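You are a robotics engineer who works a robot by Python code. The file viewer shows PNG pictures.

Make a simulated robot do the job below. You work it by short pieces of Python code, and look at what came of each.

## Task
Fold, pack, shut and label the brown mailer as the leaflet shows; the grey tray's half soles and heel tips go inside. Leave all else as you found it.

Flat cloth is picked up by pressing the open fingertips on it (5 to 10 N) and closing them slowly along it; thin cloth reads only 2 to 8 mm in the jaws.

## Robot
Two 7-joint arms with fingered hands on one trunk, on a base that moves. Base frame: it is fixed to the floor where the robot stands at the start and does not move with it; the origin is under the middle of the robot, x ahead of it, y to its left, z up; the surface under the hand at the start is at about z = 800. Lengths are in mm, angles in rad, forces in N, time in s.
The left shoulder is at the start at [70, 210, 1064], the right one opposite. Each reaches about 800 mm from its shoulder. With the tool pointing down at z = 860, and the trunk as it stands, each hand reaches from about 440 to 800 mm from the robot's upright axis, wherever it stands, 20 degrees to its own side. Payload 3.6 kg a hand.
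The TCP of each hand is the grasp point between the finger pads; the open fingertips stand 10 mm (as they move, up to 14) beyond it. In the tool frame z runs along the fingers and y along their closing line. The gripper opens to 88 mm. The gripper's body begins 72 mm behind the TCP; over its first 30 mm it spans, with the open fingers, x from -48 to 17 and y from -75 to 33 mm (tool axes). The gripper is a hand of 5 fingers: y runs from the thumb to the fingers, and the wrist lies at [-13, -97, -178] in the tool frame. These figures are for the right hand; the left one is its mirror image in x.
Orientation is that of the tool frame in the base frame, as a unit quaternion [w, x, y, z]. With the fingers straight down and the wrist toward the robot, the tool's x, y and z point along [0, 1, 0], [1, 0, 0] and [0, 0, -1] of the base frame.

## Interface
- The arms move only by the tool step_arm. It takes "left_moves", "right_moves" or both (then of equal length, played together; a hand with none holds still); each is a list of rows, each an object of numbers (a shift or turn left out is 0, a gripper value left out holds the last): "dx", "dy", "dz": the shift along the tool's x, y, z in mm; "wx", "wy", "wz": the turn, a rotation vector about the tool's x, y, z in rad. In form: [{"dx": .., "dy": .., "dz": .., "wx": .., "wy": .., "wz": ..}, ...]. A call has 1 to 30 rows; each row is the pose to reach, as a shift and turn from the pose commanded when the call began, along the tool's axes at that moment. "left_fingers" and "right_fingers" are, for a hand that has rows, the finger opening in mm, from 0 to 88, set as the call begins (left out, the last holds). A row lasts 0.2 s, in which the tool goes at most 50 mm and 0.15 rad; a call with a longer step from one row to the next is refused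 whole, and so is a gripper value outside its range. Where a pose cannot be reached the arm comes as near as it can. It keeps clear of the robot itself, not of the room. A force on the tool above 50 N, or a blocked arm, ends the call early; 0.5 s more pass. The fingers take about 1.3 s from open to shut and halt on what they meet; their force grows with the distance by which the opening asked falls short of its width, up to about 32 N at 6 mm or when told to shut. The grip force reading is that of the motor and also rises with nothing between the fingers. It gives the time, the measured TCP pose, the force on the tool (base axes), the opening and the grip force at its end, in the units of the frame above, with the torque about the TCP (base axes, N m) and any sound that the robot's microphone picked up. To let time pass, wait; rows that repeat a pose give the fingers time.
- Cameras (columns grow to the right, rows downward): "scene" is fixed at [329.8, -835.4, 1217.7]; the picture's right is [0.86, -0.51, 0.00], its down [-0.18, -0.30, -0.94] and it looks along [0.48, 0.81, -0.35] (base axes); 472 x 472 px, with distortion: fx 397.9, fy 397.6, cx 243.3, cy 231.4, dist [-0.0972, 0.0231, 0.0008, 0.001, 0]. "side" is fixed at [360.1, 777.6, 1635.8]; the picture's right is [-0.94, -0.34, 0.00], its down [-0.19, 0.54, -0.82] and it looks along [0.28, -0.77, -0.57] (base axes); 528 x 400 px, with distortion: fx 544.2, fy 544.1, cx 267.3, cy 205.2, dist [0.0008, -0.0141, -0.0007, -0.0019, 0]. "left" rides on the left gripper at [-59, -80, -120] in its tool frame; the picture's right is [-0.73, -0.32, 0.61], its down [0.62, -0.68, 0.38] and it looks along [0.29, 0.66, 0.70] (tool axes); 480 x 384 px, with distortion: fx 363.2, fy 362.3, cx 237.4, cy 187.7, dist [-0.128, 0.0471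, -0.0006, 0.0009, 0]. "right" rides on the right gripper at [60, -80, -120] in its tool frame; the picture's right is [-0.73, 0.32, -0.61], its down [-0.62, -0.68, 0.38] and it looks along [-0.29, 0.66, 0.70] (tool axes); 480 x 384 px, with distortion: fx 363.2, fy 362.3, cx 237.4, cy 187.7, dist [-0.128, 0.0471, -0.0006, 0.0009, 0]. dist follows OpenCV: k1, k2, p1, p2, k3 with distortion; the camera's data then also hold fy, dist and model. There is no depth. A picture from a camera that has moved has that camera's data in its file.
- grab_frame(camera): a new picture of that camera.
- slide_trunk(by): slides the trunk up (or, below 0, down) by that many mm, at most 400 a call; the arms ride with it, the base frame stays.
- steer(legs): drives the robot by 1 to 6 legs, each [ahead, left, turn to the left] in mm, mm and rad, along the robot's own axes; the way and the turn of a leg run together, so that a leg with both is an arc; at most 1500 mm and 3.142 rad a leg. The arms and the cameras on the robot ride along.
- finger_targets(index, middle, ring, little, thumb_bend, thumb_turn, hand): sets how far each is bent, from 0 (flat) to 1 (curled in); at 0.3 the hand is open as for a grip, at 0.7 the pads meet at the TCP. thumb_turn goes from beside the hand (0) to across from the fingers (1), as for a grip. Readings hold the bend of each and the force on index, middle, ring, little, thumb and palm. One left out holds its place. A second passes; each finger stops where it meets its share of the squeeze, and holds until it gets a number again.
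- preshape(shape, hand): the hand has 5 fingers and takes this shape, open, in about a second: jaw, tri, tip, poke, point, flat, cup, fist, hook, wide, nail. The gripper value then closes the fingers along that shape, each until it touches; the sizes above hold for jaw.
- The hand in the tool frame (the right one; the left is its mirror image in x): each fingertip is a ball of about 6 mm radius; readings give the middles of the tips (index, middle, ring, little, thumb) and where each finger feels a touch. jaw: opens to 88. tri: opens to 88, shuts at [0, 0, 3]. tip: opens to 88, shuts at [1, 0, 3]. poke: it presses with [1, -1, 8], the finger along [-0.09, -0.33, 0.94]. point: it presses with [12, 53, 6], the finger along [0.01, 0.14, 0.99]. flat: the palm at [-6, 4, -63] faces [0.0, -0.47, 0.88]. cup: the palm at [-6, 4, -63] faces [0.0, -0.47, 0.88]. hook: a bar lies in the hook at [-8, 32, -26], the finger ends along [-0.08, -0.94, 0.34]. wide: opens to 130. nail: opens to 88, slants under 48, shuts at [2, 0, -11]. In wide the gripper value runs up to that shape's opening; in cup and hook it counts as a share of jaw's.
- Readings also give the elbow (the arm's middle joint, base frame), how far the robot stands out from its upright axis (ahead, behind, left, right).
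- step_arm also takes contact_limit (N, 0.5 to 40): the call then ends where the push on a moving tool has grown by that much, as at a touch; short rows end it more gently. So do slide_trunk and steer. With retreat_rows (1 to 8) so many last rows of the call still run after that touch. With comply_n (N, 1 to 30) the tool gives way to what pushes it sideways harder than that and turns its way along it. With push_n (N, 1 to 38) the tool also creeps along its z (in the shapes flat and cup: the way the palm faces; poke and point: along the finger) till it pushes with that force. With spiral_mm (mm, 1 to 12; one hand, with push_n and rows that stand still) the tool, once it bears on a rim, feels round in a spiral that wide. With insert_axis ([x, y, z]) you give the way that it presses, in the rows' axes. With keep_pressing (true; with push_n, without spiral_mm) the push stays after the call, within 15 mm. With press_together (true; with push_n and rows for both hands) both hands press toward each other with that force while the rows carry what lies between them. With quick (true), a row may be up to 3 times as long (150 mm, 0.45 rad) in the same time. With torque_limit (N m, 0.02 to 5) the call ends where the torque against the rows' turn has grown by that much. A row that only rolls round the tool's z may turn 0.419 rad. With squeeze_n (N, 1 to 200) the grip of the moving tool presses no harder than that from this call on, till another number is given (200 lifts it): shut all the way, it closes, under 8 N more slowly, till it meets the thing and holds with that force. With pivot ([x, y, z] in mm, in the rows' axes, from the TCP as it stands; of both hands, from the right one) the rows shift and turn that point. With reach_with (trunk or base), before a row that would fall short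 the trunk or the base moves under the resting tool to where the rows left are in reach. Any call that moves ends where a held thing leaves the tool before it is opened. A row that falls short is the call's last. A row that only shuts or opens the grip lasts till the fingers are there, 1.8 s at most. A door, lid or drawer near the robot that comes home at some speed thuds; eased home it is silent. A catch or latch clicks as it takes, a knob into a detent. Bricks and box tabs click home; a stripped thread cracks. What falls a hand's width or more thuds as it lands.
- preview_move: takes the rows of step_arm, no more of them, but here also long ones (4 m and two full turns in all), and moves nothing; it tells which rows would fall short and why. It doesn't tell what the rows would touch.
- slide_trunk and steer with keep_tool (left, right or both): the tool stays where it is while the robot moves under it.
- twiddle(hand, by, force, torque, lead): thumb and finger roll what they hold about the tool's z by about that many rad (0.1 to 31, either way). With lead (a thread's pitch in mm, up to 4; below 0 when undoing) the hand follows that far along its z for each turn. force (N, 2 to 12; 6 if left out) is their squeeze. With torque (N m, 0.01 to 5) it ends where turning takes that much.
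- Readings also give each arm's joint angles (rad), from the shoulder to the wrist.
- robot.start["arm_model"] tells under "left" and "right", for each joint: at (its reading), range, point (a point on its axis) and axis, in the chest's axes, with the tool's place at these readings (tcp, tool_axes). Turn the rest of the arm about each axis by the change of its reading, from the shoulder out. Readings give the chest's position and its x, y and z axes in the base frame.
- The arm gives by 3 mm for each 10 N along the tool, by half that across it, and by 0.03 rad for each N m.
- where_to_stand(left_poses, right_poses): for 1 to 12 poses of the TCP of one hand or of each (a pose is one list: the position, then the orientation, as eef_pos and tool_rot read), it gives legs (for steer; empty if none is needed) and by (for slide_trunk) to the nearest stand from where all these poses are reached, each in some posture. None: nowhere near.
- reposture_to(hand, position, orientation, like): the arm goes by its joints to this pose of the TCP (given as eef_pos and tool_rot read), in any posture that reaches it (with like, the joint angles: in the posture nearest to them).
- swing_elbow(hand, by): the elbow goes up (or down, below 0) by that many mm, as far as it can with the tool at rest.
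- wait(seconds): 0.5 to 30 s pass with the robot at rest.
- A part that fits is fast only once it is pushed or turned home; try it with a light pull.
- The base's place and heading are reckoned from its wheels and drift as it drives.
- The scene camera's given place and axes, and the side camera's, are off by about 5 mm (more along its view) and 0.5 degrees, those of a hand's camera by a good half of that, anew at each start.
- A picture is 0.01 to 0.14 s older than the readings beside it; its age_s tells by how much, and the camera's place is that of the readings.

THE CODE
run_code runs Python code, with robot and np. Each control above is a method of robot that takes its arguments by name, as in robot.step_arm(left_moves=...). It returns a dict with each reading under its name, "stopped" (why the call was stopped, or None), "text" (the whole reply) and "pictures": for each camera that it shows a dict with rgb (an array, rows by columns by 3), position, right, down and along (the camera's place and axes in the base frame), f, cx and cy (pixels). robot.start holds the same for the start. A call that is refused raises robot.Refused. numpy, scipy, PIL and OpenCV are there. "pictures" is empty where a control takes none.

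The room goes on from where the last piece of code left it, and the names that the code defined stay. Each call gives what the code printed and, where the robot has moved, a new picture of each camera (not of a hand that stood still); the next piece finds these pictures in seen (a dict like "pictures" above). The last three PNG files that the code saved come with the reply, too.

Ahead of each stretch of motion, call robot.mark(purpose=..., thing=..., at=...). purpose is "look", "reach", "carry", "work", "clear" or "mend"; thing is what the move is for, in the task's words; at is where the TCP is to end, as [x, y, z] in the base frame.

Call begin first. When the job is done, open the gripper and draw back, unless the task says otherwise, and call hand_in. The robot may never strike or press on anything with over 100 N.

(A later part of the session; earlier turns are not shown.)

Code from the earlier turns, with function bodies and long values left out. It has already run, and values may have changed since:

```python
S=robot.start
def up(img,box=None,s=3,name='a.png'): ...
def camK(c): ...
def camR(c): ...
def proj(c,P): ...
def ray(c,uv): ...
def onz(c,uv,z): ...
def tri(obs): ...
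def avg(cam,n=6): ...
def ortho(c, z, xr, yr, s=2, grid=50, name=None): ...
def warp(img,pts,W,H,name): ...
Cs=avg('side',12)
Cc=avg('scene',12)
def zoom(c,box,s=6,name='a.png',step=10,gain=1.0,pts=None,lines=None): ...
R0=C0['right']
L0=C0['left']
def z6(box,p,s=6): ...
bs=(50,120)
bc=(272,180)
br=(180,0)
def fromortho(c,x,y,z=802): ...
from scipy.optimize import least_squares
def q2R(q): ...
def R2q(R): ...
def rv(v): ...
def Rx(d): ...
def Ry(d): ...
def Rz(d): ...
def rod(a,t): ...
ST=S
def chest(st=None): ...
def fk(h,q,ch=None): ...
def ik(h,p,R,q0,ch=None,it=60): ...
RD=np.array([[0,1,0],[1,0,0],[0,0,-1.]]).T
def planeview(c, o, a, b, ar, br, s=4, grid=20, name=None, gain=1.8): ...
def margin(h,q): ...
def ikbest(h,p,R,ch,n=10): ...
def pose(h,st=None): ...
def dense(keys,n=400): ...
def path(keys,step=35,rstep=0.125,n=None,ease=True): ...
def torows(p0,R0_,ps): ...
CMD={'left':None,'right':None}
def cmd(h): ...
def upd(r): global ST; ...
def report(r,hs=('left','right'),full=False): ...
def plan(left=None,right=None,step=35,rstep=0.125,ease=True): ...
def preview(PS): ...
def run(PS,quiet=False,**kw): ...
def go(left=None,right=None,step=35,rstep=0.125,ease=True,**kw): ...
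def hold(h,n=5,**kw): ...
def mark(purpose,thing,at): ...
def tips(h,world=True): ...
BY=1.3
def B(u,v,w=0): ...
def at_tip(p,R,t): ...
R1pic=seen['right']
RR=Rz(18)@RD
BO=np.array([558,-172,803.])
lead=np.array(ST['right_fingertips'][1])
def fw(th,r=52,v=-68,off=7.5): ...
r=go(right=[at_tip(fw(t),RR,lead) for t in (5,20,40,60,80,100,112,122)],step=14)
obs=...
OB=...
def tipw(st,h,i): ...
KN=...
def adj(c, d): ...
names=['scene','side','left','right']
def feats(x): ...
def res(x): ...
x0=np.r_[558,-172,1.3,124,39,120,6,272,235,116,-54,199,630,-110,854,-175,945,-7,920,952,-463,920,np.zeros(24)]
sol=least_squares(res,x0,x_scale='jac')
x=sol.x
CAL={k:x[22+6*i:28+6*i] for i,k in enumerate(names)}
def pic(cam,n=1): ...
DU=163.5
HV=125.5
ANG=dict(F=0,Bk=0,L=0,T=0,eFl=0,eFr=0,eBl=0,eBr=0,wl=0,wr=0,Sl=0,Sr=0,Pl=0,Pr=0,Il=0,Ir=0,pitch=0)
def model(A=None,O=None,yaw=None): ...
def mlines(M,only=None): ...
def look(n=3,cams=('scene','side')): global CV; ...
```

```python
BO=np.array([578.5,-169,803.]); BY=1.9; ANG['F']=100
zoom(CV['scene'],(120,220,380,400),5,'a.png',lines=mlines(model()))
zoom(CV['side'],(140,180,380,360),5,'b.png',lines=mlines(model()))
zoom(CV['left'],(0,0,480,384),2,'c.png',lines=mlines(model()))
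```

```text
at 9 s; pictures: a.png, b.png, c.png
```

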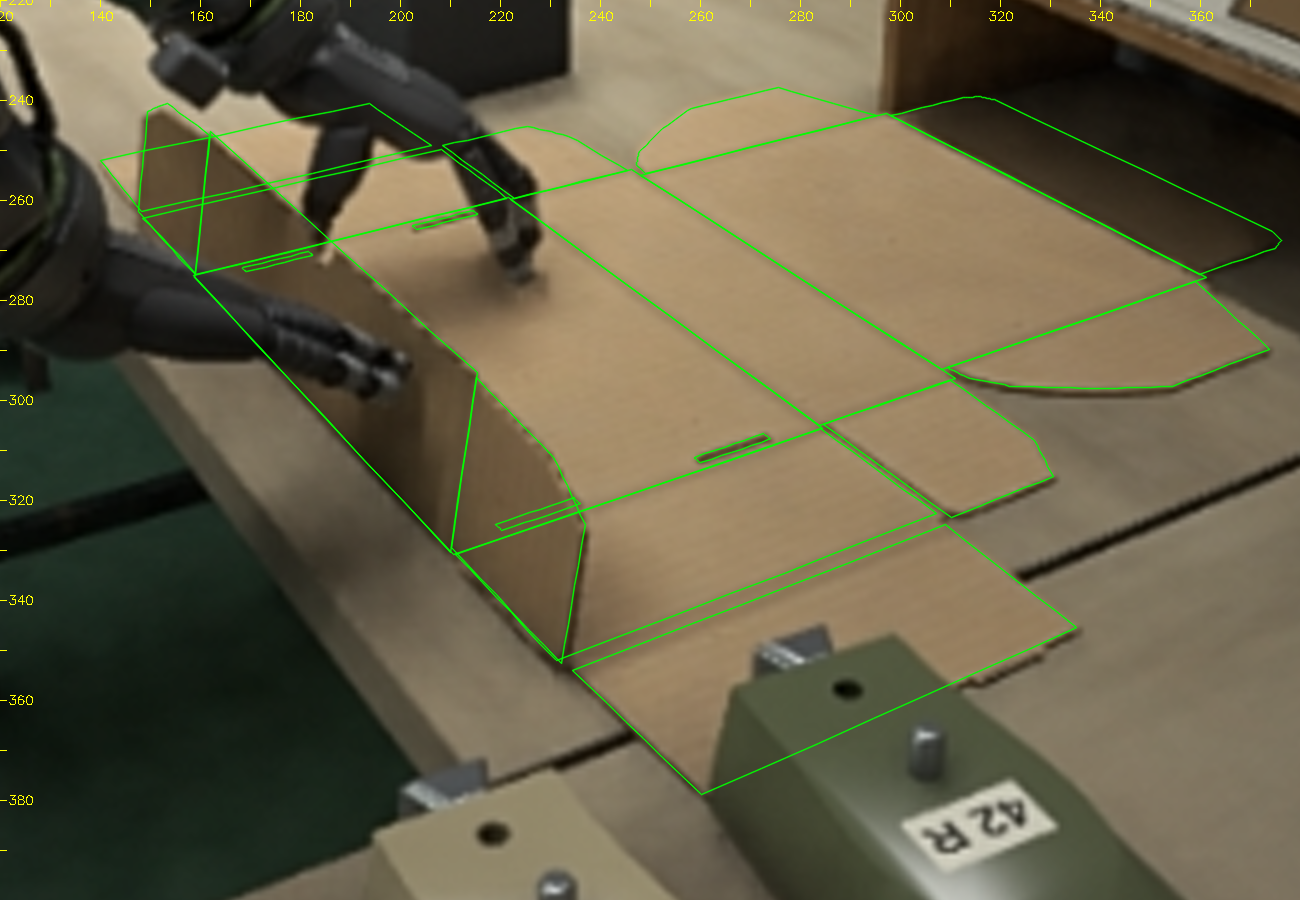

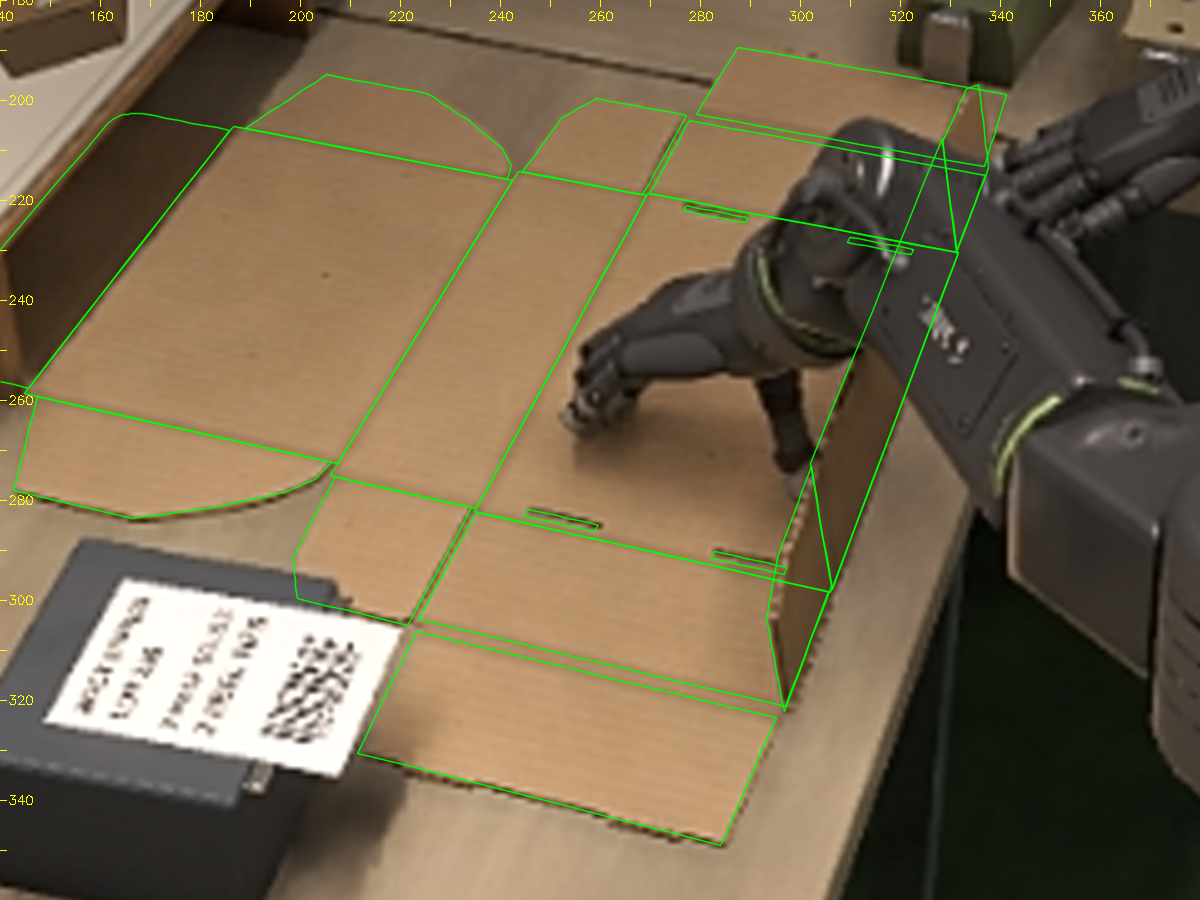

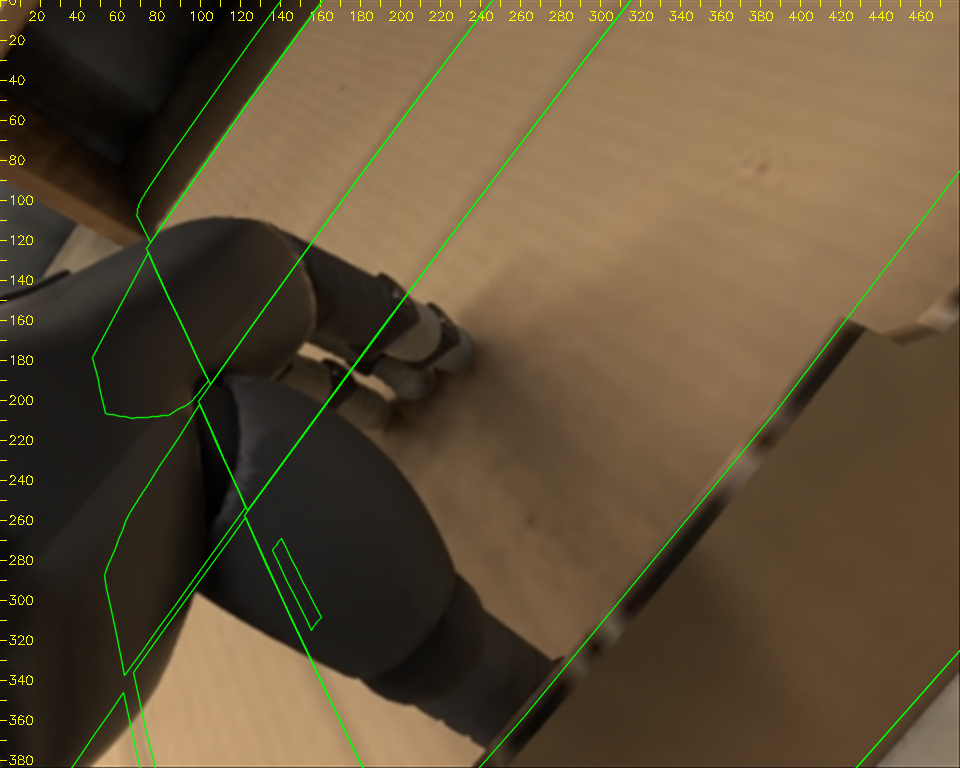

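```python
mark('clear','mailer front wall',at_tip(fw(55),RR,lead)[0])
r=go(right=[at_tip(fw(t),RR,lead) for t in (80,55)],step=14)
look(3,('scene','side','left'))
def ov(cam,box,s,name,A=None,only=None,gain=1.0,**k): zoom(CV[cam],box,s,name,lines=mlines(model(A,**k),only),gain=gain)
ov('scene',(120,220,300,400),5,'a.png',dict(F=70))
ov('side',(240,180,380,360),5,'b.png',dict(F=70))
```

```text
t 11.1 stopped None [] {'left_still pressing with': 8, 'left_touch': [None, [7.7, 52.4, 8.8], None, None, None], 'right_touch': [None, None, [-31.1, 83.9, -24.7], None, None], "right joints allow a turn about the tool's z of": [1.571, -2.269]}
  right [456.0, -255.9, 825.3] F [-0.4, 0.7, -1.0] w 0.0 ff [0.0, 0.0, 0.7, 0.0, 0.0, 0.1]  err [-1.2  1.4  1.1] 0.4deg q [-0.74, 2.09, 0.33, 2.24, 0.85, -0.55, 1.18]
at 12 s; pictures: scene, right, left, side, a.png, b.png
```

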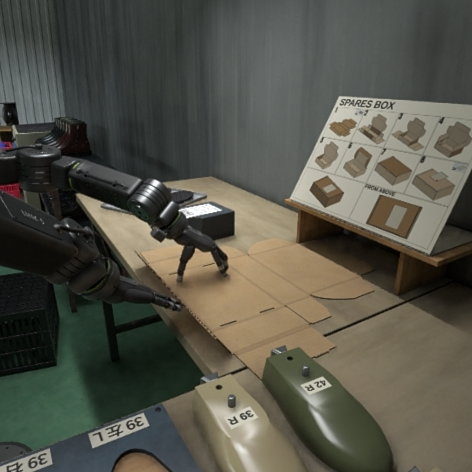

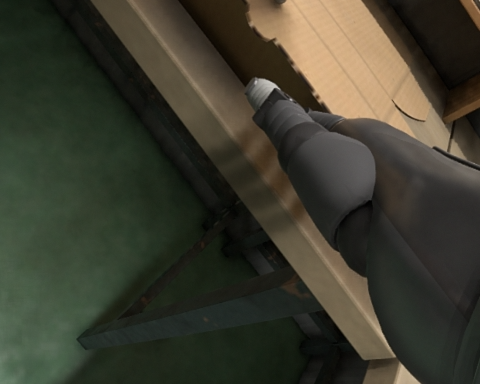

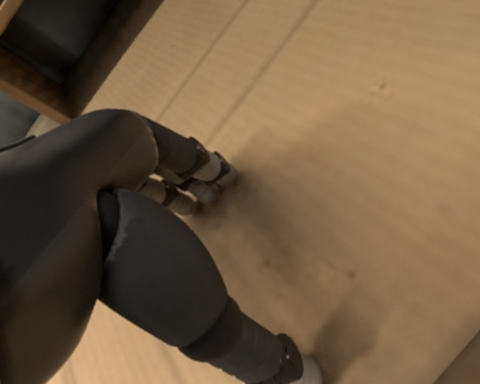

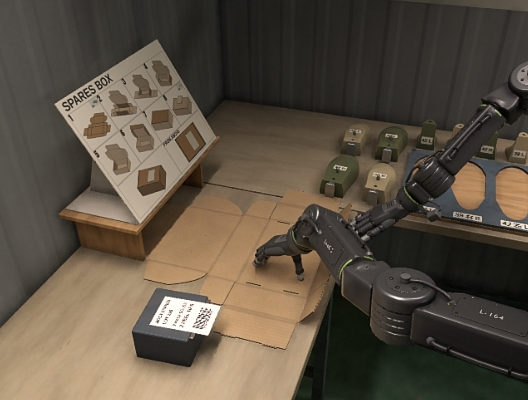

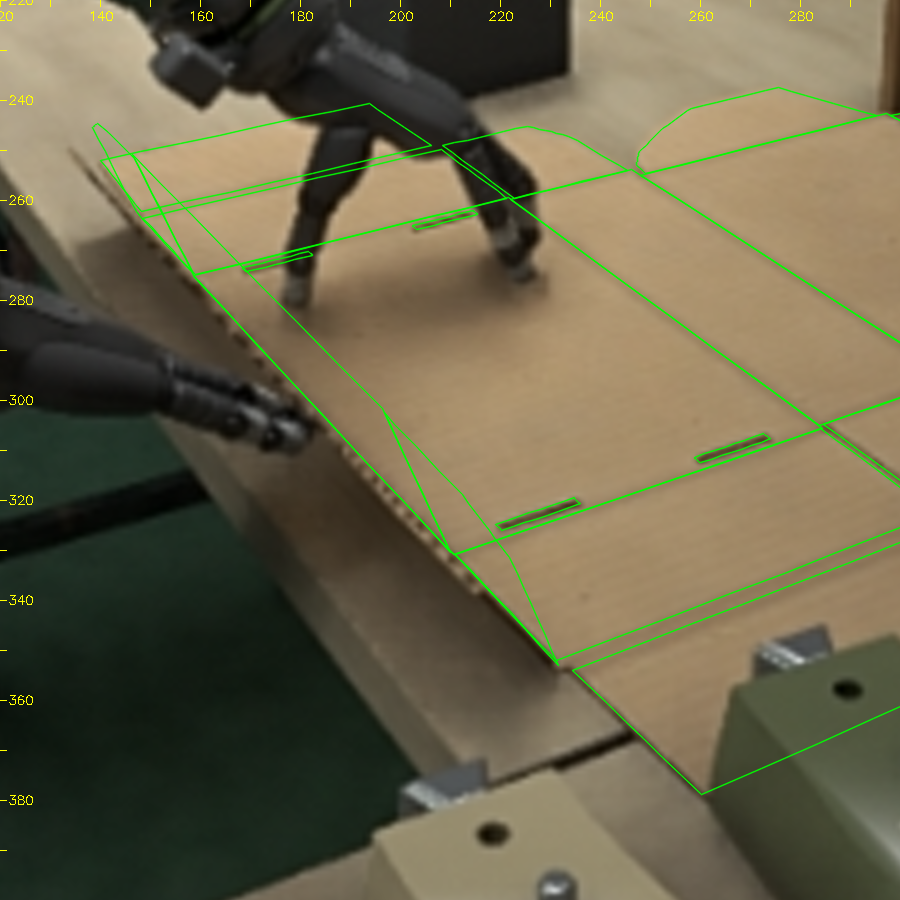

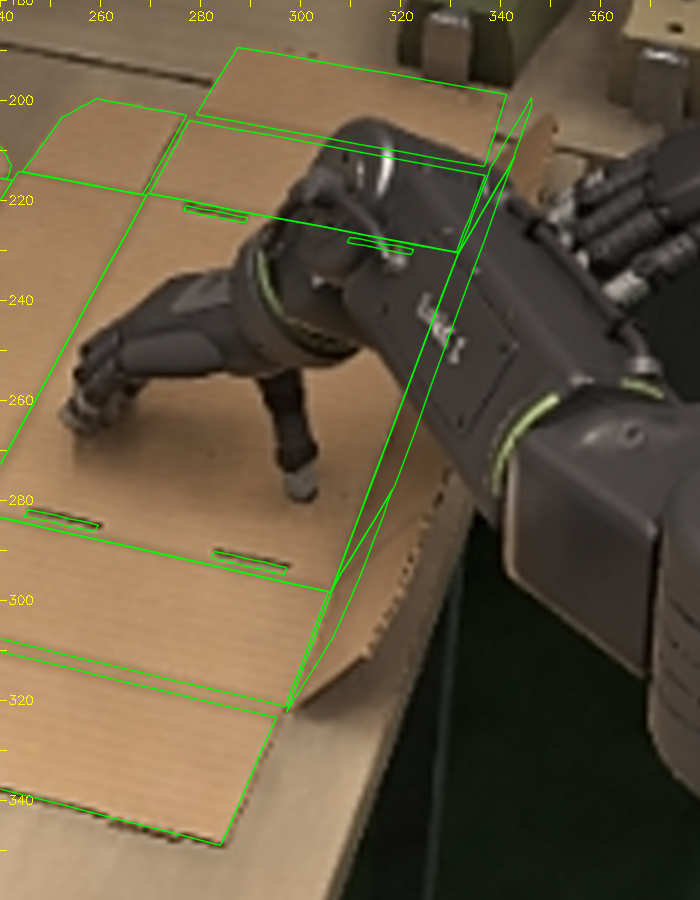

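```python
mark('work','mailer front wall',at_tip(fw(165,v=-35),RR,lead)[0])
r=upd(robot.finger_targets(thumb_turn=0.0,hand='left')); CMD['left']=None
print(r['left_fingertips'],r['left_ft_force'])
r=hold('left',3,push_n=15,keep_pressing=True)
lead=np.array([-8.8,90.5,-17.3])
PS=plan(right=[at_tip(fw(t,r=54,v=v),RR,lead) for t,v in ((62,-55),(75,-42),(90,-35),(105,-35),(120,-35),(135,-35),(150,-35),(163,-35))],step=10)
preview(PS)
r=run(PS); print(r['left_ft_force'],r['left_finger forces'],tips('right'))
look(3,('scene','side','left'))
ov('scene',(120,220,300,400),5,'a.png',dict(F=163))
ov('side',(240,180,380,360),5,'b.png',dict(F=163))
```

```text
[[-5.9, 48.6, 1.8], [8.9, 48.9, 3.8], [23.7, 49.8, -0.6], [36.5, 48.3, -16.4], [-71.7, -42.3, -28.3]] [3.6, -1.9, 8.5]
t 15.3 stopped None [] {'left_mean force': [2.54, -1.12, 12.57], 'left_still pressing with': 15, 'left_touch': [None, [7.9, 50.5, 9.4], None, None, None], 'right_mean force': [-0.88, -0.49, -0.79], 'right_touch': [None, [-12.4, 93.4, -21.7], None, None, None], "left joints allow a turn about the tool's z of": [0.698, -0.524]}
  left [653.4, -109.4, 811.6] F [1.4, -0.9, 13.7] w 117.2 ff [0.1, 13.8, 0.1, 0.0, 0.0, 0.0]  q [1.48, -0.1, -1.72, 0.87, 1.05, -0.94, 0.94]
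13 rows; every row is in reach
right fingertips at the last pose, as now bent (base frame): [[612.0, -187.0, 826.0], [627.0, -202.0, 825.0], [627.0, -222.0, 828.0], [615.0, -244.0, 839.0], [575.0, -173.0, 847.0]]
t 18.6 stopped None [] {'left_still pressing with': 15, 'left_touch': [None, [9.8, 52.2, 8.8], None, None, None], 'right_touch': [None, [-7.4, 93.4, -17.7], [-26.9, 81.6, -13.9], None, None], "right joints allow a turn about the tool's z of": [1.047, -0.175]}
  right [536.1, -221.6, 814.4] F [-16.7, -1.6, 11.1] w 0.0 ff [0.0, 15.1, 3.6, 0.1, 0.0, 0.1]  err [-4.2  0.3  6.7] 2.9deg q [-1.02, 2.33, 0.56, 1.94, 0.86, -0.45, 1.28]
[2.3, -0.7, 13.9] [0.0, 13.7, 0.0, 0.1, 0.0, 0.0] [[ 607.8 -187.   837.9]
 [ 623.8 -198.3  839.5]
 [ 619.8 -222.4  835.8]
 [ 609.4 -245.3  849.4]
 [ 568.7 -175.1  856.4]]
at 19 s; pictures: scene, right, left, side, a.png, b.png
```

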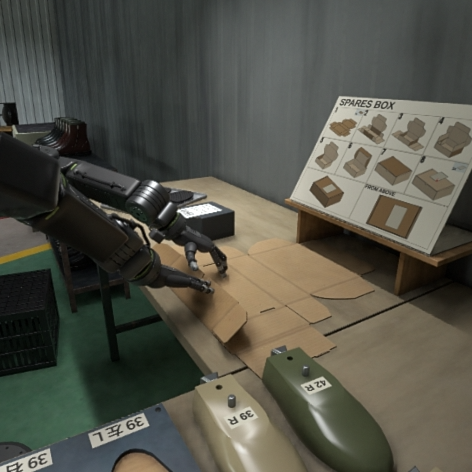

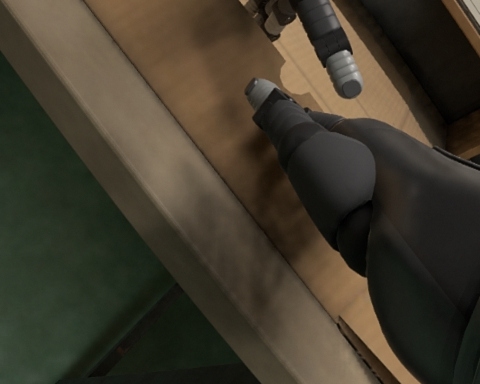

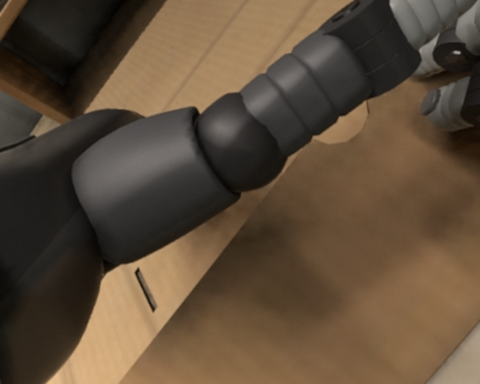

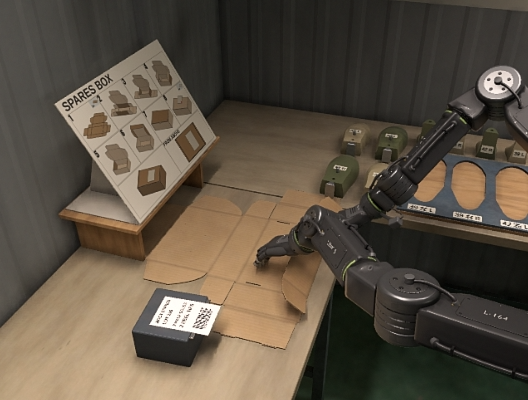

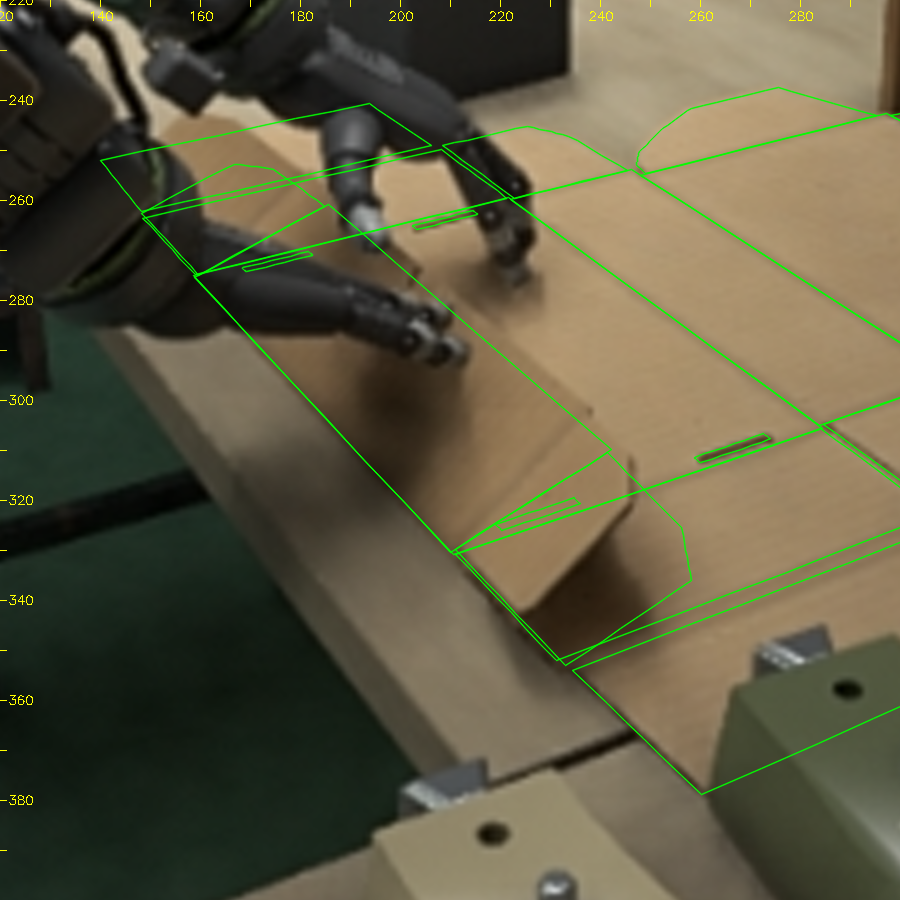

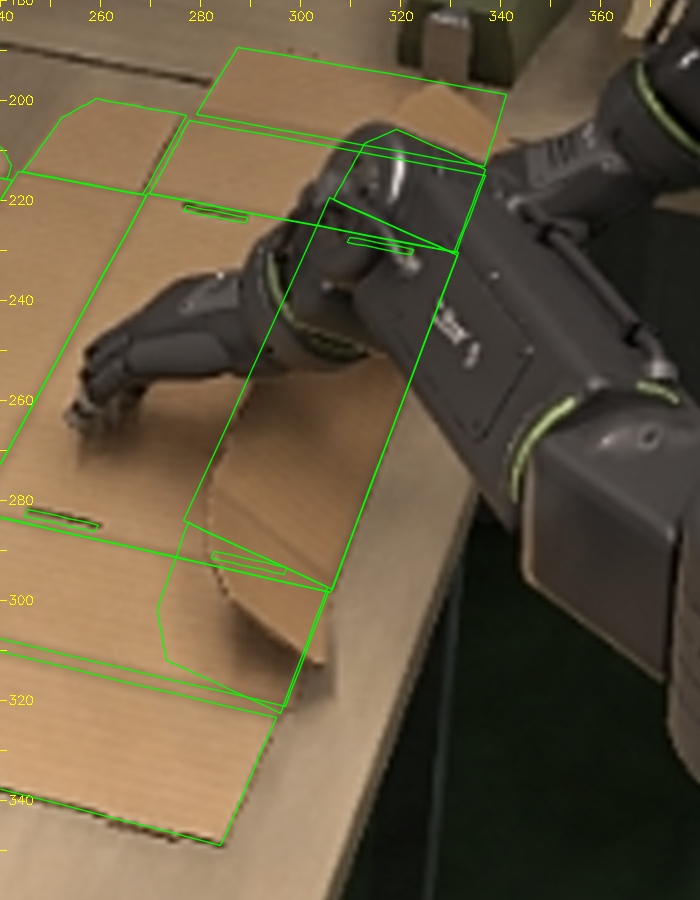

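```python
ov('scene',(120,220,300,400),5,'a.png',dict(F=142,eFl=-20,eFr=-20))
mark('clear','mailer front wall',at_tip(fw(60),RR,lead)[0])
r=go(right=[at_tip(fw(t,r=54,v=v),RR,lead) for t,v in ((135,-35),(110,-38),(85,-48),(58,-60))],step=16)
look(3,('scene','side','left'))
ov('scene',(120,220,300,400),5,'b.png',dict(F=80))
ov('side',(130,180,380,360),5,'c.png',dict(F=80))
```

```text
t 21.3 stopped None [] {'left_still pressing with': 15, 'left_touch': [None, [10.2, 50.2, 8.9], None, None, None], "right joints allow a turn about the tool's z of": [1.396, -0.524]}
  right [456.1, -248.6, 827.1] F [0.1, -0.1, -0.2] w 0.0 ff [0.0, 0.2, 0.0, 0.1, 0.0, 0.1]  err [-0.6  1.1  0.6] 0.4deg q [-0.76, 2.1, 0.36, 2.24, 0.85, -0.56, 1.2]
at 21 s; pictures: scene, right, side, a.png, b.png, c.png
```

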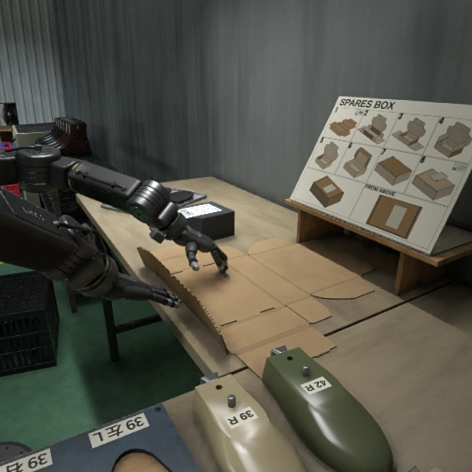

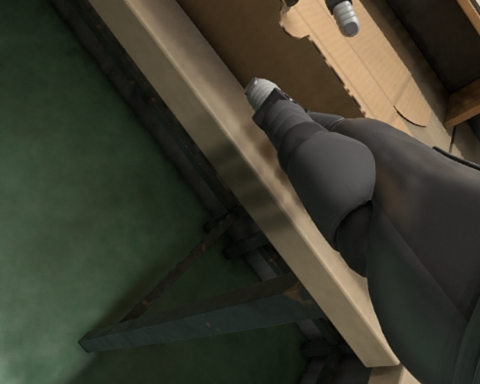

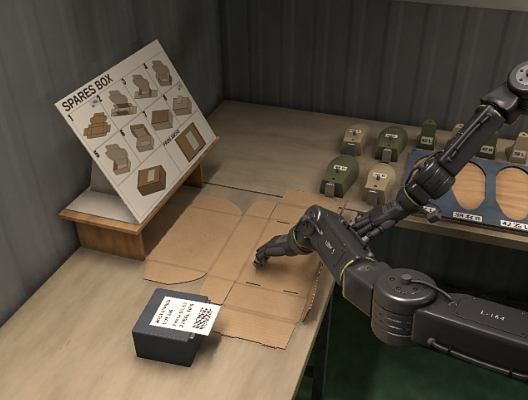

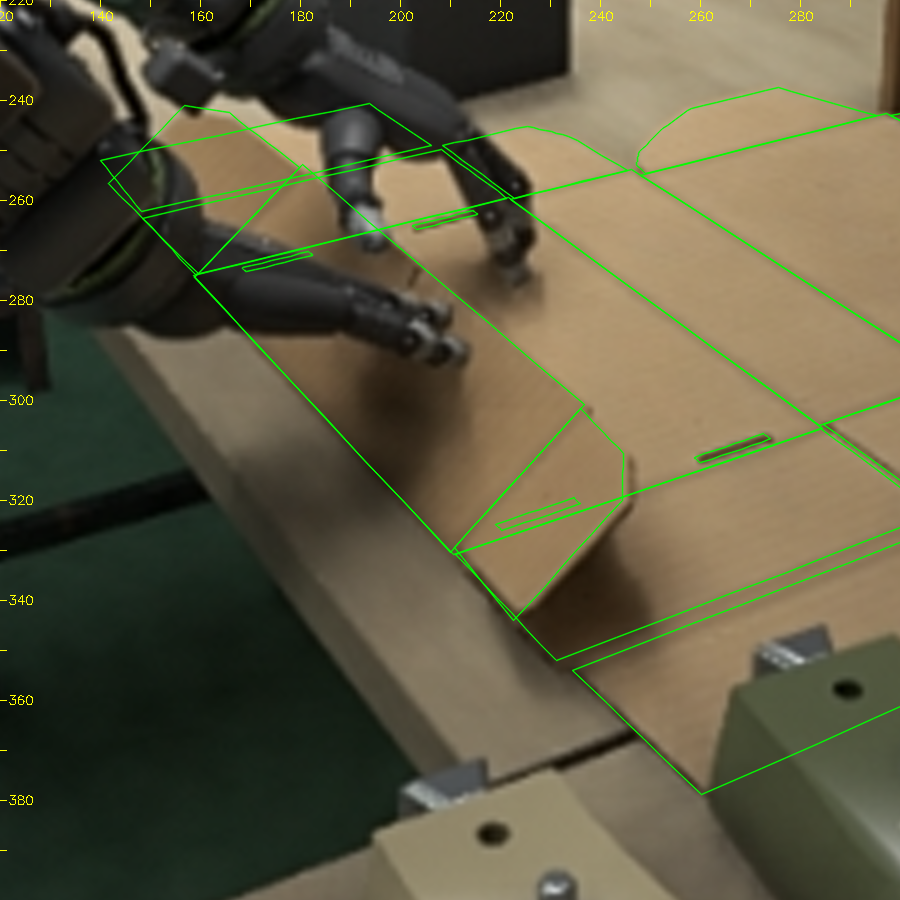

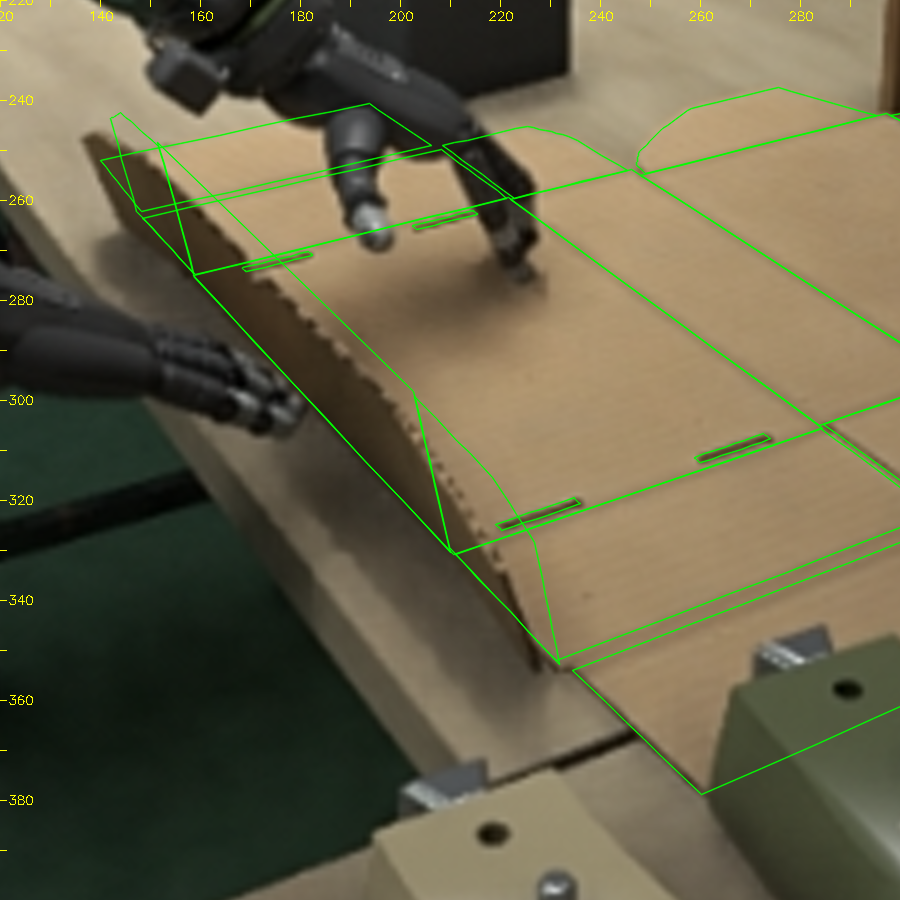

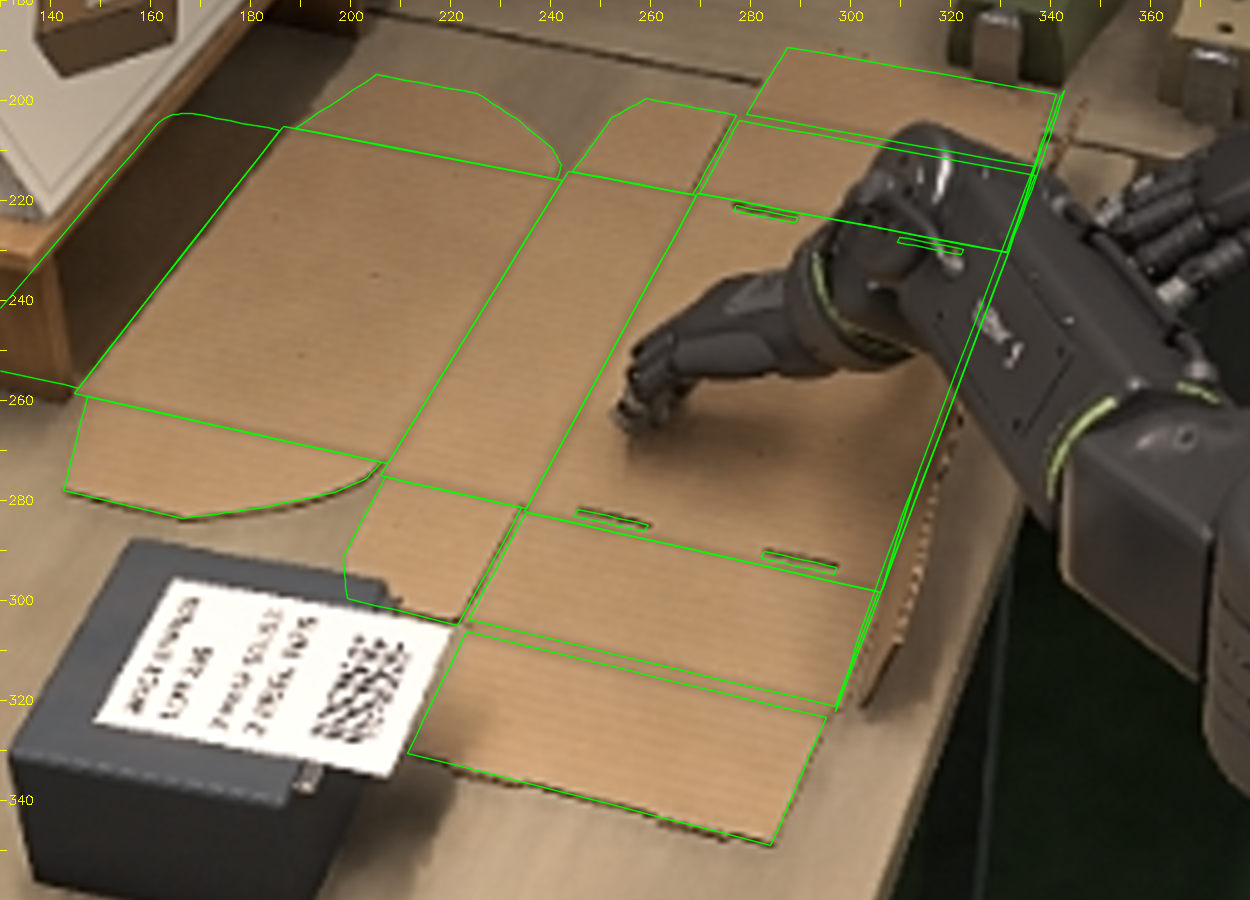

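```python
ANG.update(F=73,eFl=-5,eFr=-5)
mark('reach','mailer back wall',[715,-420,880])
r=upd(robot.preshape(shape='point',hand='right')); print(r['right_fingertips'],r['right_bend'])
r=upd(robot.finger_targets(index=0.0,hand='right')); print(r['right_fingertips'],r['right_bend'])
r=upd(robot.finger_targets(thumb_turn=0.97,hand='left')); CMD['left']=None
print(r['left_fingertips'],r['left_bend'],r['left_ft_force'],r['left_finger forces']); print(r['right_fingertips'])
print(tips('left'))
look(3,('scene','side'))
ov('scene',(120,220,300,400),5,'b.png')
print('last',tri([(adj(R1pic,CAL['right']),(283,300)),(adj(Cc,CAL['scene']),(303,371))]))
print('last heel',tri([(adj(R1pic,CAL['right']),(274.5,283.5)),(adj(Cc,CAL['scene']),(287.3,358.5))]))
print('tan heel',tri([(adj(R1pic,CAL['right']),(244,379)),(adj(Cc,CAL['scene']),(218.5,386.7))]))
```

```text
[[12.2, 53.2, 1.1], [-7.7, -6.3, -46.6], [-21.3, -9.3, -48.8], [-32.3, -8.3, -49.4], [14.8, 27.3, -22.0]] [0.26, 0.99, 0.97, 0.95, 0.96, 0.6]
[[8.4, 73.2, -11.6], [-8.2, -6.6, -48.4], [-21.3, -7.8, -52.5], [-31.0, -8.4, -55.7], [14.9, 25.9, -23.3]] [0.08, 1.0, 1.0, 1.0, 0.98, 0.87]
[[-5.9, 48.6, 1.8], [9.4, 48.3, 3.6], [23.7, 49.8, -0.6], [36.1, 47.6, -17.3], [-35.9, -50.4, -4.0]] [0.3, 0.31, 0.3, 0.32, 0.35, 0.73] [2.0, -1.6, 15.6] [0.1, 16.0, 0.1, 0.0, 0.1, 0.0]
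[[8.5, 80.1, -19.0], [-8.2, -6.6, -48.4], [-21.3, -7.8, -52.5], [-31.0, -8.4, -55.7], [14.9, 25.9, -23.3]]
[[ 698.3 -127.2  809.8]
 [ 702.  -112.4  808. ]
 [ 706.9  -98.9  812.3]
 [ 707.4  -86.3  828.9]
 [ 594.8 -131.1  812.3]]
last (array([ 621.7, -494.5,  839.4]), [array([ 3.7, -4.3]), array([-3.5,  3.3])])
last heel (array([ 620. , -467. ,  847.7]), [array([ 0.3, -0.3]), array([-0.3,  0.2])])
tan heel (array([ 510.7, -467.5,  846.5]), [array([-0. ,  0.1]), array([ 0.1, -0.1])])
at 25 s; pictures: scene, right, left, side, b.png
```

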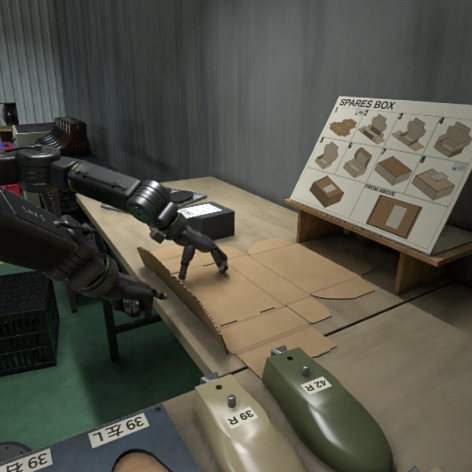

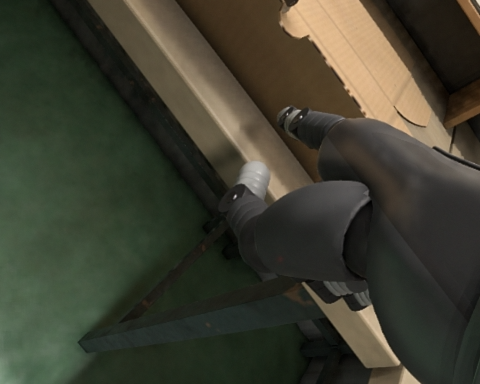

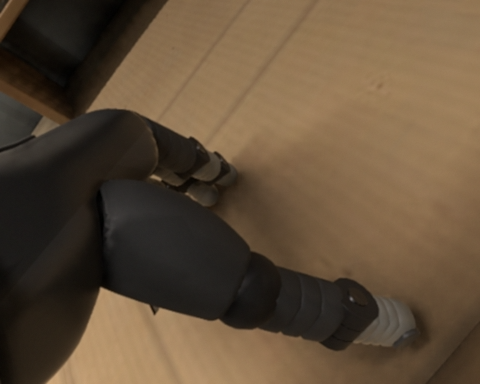

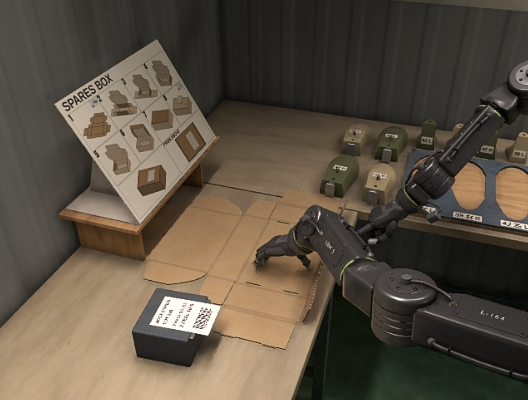

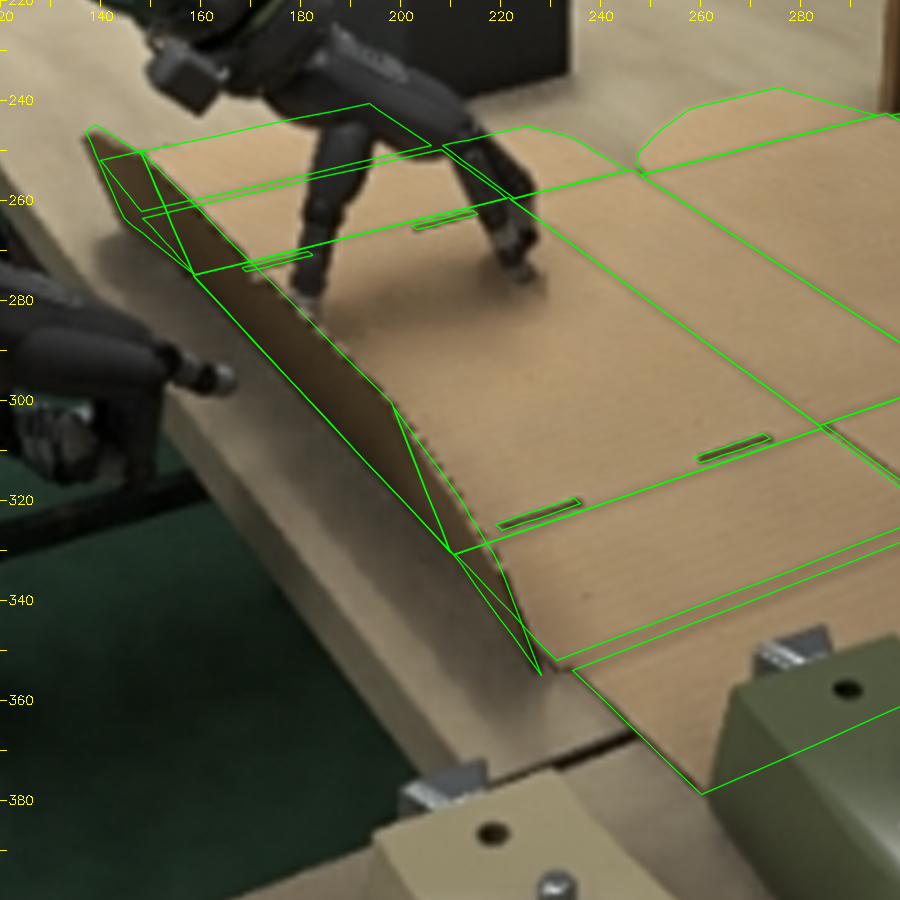

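```python
r=upd(robot.grab_frame(camera='left')); print(r['left_fingertips'],r['left_bend'],r['left_ft_force'],r['left_finger forces'],r['t'])
ANG['F']=72
MCP=np.array([[3,24,-60],[-9,29,-62],[-23,26,-63],[-36,20,-66.]]); TB=np.array([2,-24,-70.]); LEN=[70,77,72,58]
def handspheres(h,T=None):
    T=np.array(ST[h+'_fingertips'] if T is None else T,float).copy()
    if h=='left': T[:,0]*=-1
    C=[];Rr=[];tag=[]
    for i in range(4):
        d=T[i]-MCP[i]; L=np.linalg.norm(d); nrm=np.array([0,d[2],-d[1]])/np.linalg.norm(d[1:])
        b=min(24,np.sqrt(max(0,LEN[i]**2-L*L))*0.38)
        for f,rr in ((0,9),(.2,8.5),(.4,8),(.6,7.5),(.8,7),(1,6)):
            C.append(MCP[i]+f*d+nrm*b*4*f*(1-f)); Rr.append(rr); tag.append('f%d_%d'%(i,f*5))
    d=T[4]-TB; L=np.linalg.norm(d); nrm=np.array([0,-d[2],d[1]])/np.linalg.norm(d[1:]); b=min(20,np.sqrt(max(0,77**2-L*L))*0.35)
    for f,rr in ((0,14),(.2,13),(.4,10),(.6,8.5),(.8,7.5),(1,6)):
        C.append(TB+f*d+nrm*b*4*f*(1-f)); Rr.append(rr); tag.append('f4_%d'%(f*5))
    for xx in (-33,-14,5):
        for (yy,zz),rr in zip(((18,-68),(2,-79),(-16,-89),(-34,-98)),(13,14,16,20)):
            C.append([xx*(1 if rr<20 else .6)-(0 if rr<20 else 5),yy,zz]); Rr.append(rr); tag.append('palm')
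    for c,rr,t in (([-13,-56,-123],38,'flange'),([-13,-75,-148],42,'flange'),([-13,-97,-178],52,'wrist'),([62,-85,-125],22,'cam'),([35,-85,-135],15,'cam')):
        C.append(c); Rr.append(rr); tag.append(t)
    C=np.array(C,float)
    if h=='left': C[:,0]*=-1
    return C,np.array(Rr,float),tag
def polydist(P,poly):
    o=poly[0]; e1=poly[1]-o; e1=e1/np.linalg.norm(e1); n=np.cross(e1,poly[2]-o); n/=np.linalg.norm(n); e2=np.cross(n,e1)
    q=np.c_[(P-o)@e1,(P-o)@e2]; hgt=(P-o)@n; V=np.c_[(poly-o)@e1,(poly-o)@e2]; E=np.roll(V,-1,0)-V
    D=q[:,None]-V[None]; t=np.clip((D*E).sum(2)/(E*E).sum(1),0,1); de=np.linalg.norm(D-t[...,None]*E,axis=2).min(1)
    cr=E[None,:,0]*D[...,1]-E[None,:,1]*D[...,0]; ins=(cr>=0).all(1)|(cr<=0).all(1)
    return np.where(ins,abs(hgt),np.hypot(de,hgt))
BOXES={'table':((530,-398,770),(1130,830,801)),'table2':((-300,-1100,760),(1130,-403,801)),'lasts':((470,-800,801),(660,-447,862)),'printer':((725,82,801),(850,212,880)),'label':((690,100,868),(760,190,884)),'shelf':((948,-460,905),(1130,0,921)),'leaflet':((965,-445,921),(1130,-15,1200))}
def boxdist(P,b):
    lo,hi=np.array(b[0]),np.array(b[1]); d=np.maximum(lo-P,P-hi); return np.linalg.norm(np.maximum(d,0),axis=1)+np.minimum(d.max(1),0)
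def armspheres(h,q,HS,ch=None):
    P,Rm,pts,_=fk(h,q,ch); C,Rr,tag=HS
    A=[pts[5]+(pts[3]-pts[5])*f for f in (.2,.4,.6,.8,1)]+[pts[3]+(pts[1]-pts[3])*f for f in (.25,.5)]
    return np.r_[P+C@Rm.T,A],np.r_[Rr,[48]*5,[55]*2],tag+['fore']*5+['upper']*2,P,Rm,pts
def clearance(C,Rr,tag,M,other=None,skip=(),top=6,lim=15):
    out=[]
    for n,poly in list(M.items())+list(BOXES.items()):
        if n.startswith('slot') or n in skip: continue
        d=(boxdist(C,poly) if n in BOXES else polydist(C,poly)-1)-Rr; i=d.argmin(); out.append((round(float(d[i]),1),n,tag[i]))
    if other is not None:
        D=np.linalg.norm(C[:,None]-other[0][None],axis=2)-Rr[:,None]-other[1][None]; i,j=np.unravel_index(D.argmin(),D.shape); out.append((round(float(D[i,j]),1),'other:'+other[2][j],tag[i]))
    return [o for o in sorted(out)[:top] if o[0]<lim]
def check(h,ps,Ms=None,T=None,other=None,q0=None,every=1,skip=(),lim=15,ch=None):
    HS=handspheres(h,T); q=np.array(ST[h+'_joint angles'] if q0 is None else q0)
    for i,(p,R) in enumerate(ps):
        q,ep,er,pts=ik(h,np.array(p),R,q,ch); C,Rr,tag,_,_,_=armspheres(h,q,HS,ch)
        M=model() if Ms is None else (Ms[i] if isinstance(Ms,list) else Ms)
        if i%every==0 or i==len(ps)-1: print(i,np.round(p),'ik %.0f/%.0f m%.2f j%d'%(ep,er,margin(h,q).min(),margin(h,q).argmin()+1),clearance(C,Rr,tag,M,other,skip,lim=lim))
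    return q
def otherarm(h,p=None,R=None,T=None):
    q=np.array(ST[h+'_joint angles'])
    if p is not None: q=ik(h,np.array(p),R,q)[0]
    return armspheres(h,q,handspheres(h,T))[:3]
# back wall study
TI=np.array(ST['right_fingertips'][0]); print(TI)
O2=np.array([472,-114,803.])
def bw(th,r=56,v=-95,off=7.5,O=O2,yaw=BY):
    t=np.radians(th); return O+Rz(yaw)@np.array([DU+r*np.cos(t)+off*np.sin(t),v,-1+r*np.sin(t)-off*np.cos(t)])
oth=otherarm('left',pose('left')[0]+O2-BO,pose('left')[1])
for nm,Rf in (('y90',lambda th:Rz(90)@RD),('y75',lambda th:Rz(75)@RD),('y75 tilt',lambda th:Ry(-15)@Rz(75)@RD),('y75 tilt+',lambda th:Ry(15)@Rz(75)@RD)):
    print(nm); ths=(30,50,70,90,110,125)
    check('right',[at_tip(bw(t),Rf(t),TI) for t in ths],[model(dict(Bk=t),O=O2) for t in ths],other=oth,lim=8)
```

```text
Traceback (most recent call last):
  File "code21", line 2, in <module>
    r=upd(robot.grab_frame(camera='left')); print(r['left_fingertips'],r['left_bend'],r['left_ft_force'],r['left_finger forces'],r['t'])
                                                  ~^^^^^^^^^^^^^^^^^^^
KeyError: 'left_fingertips'
at 25 s; pictures: none, as the robot has not moved
```

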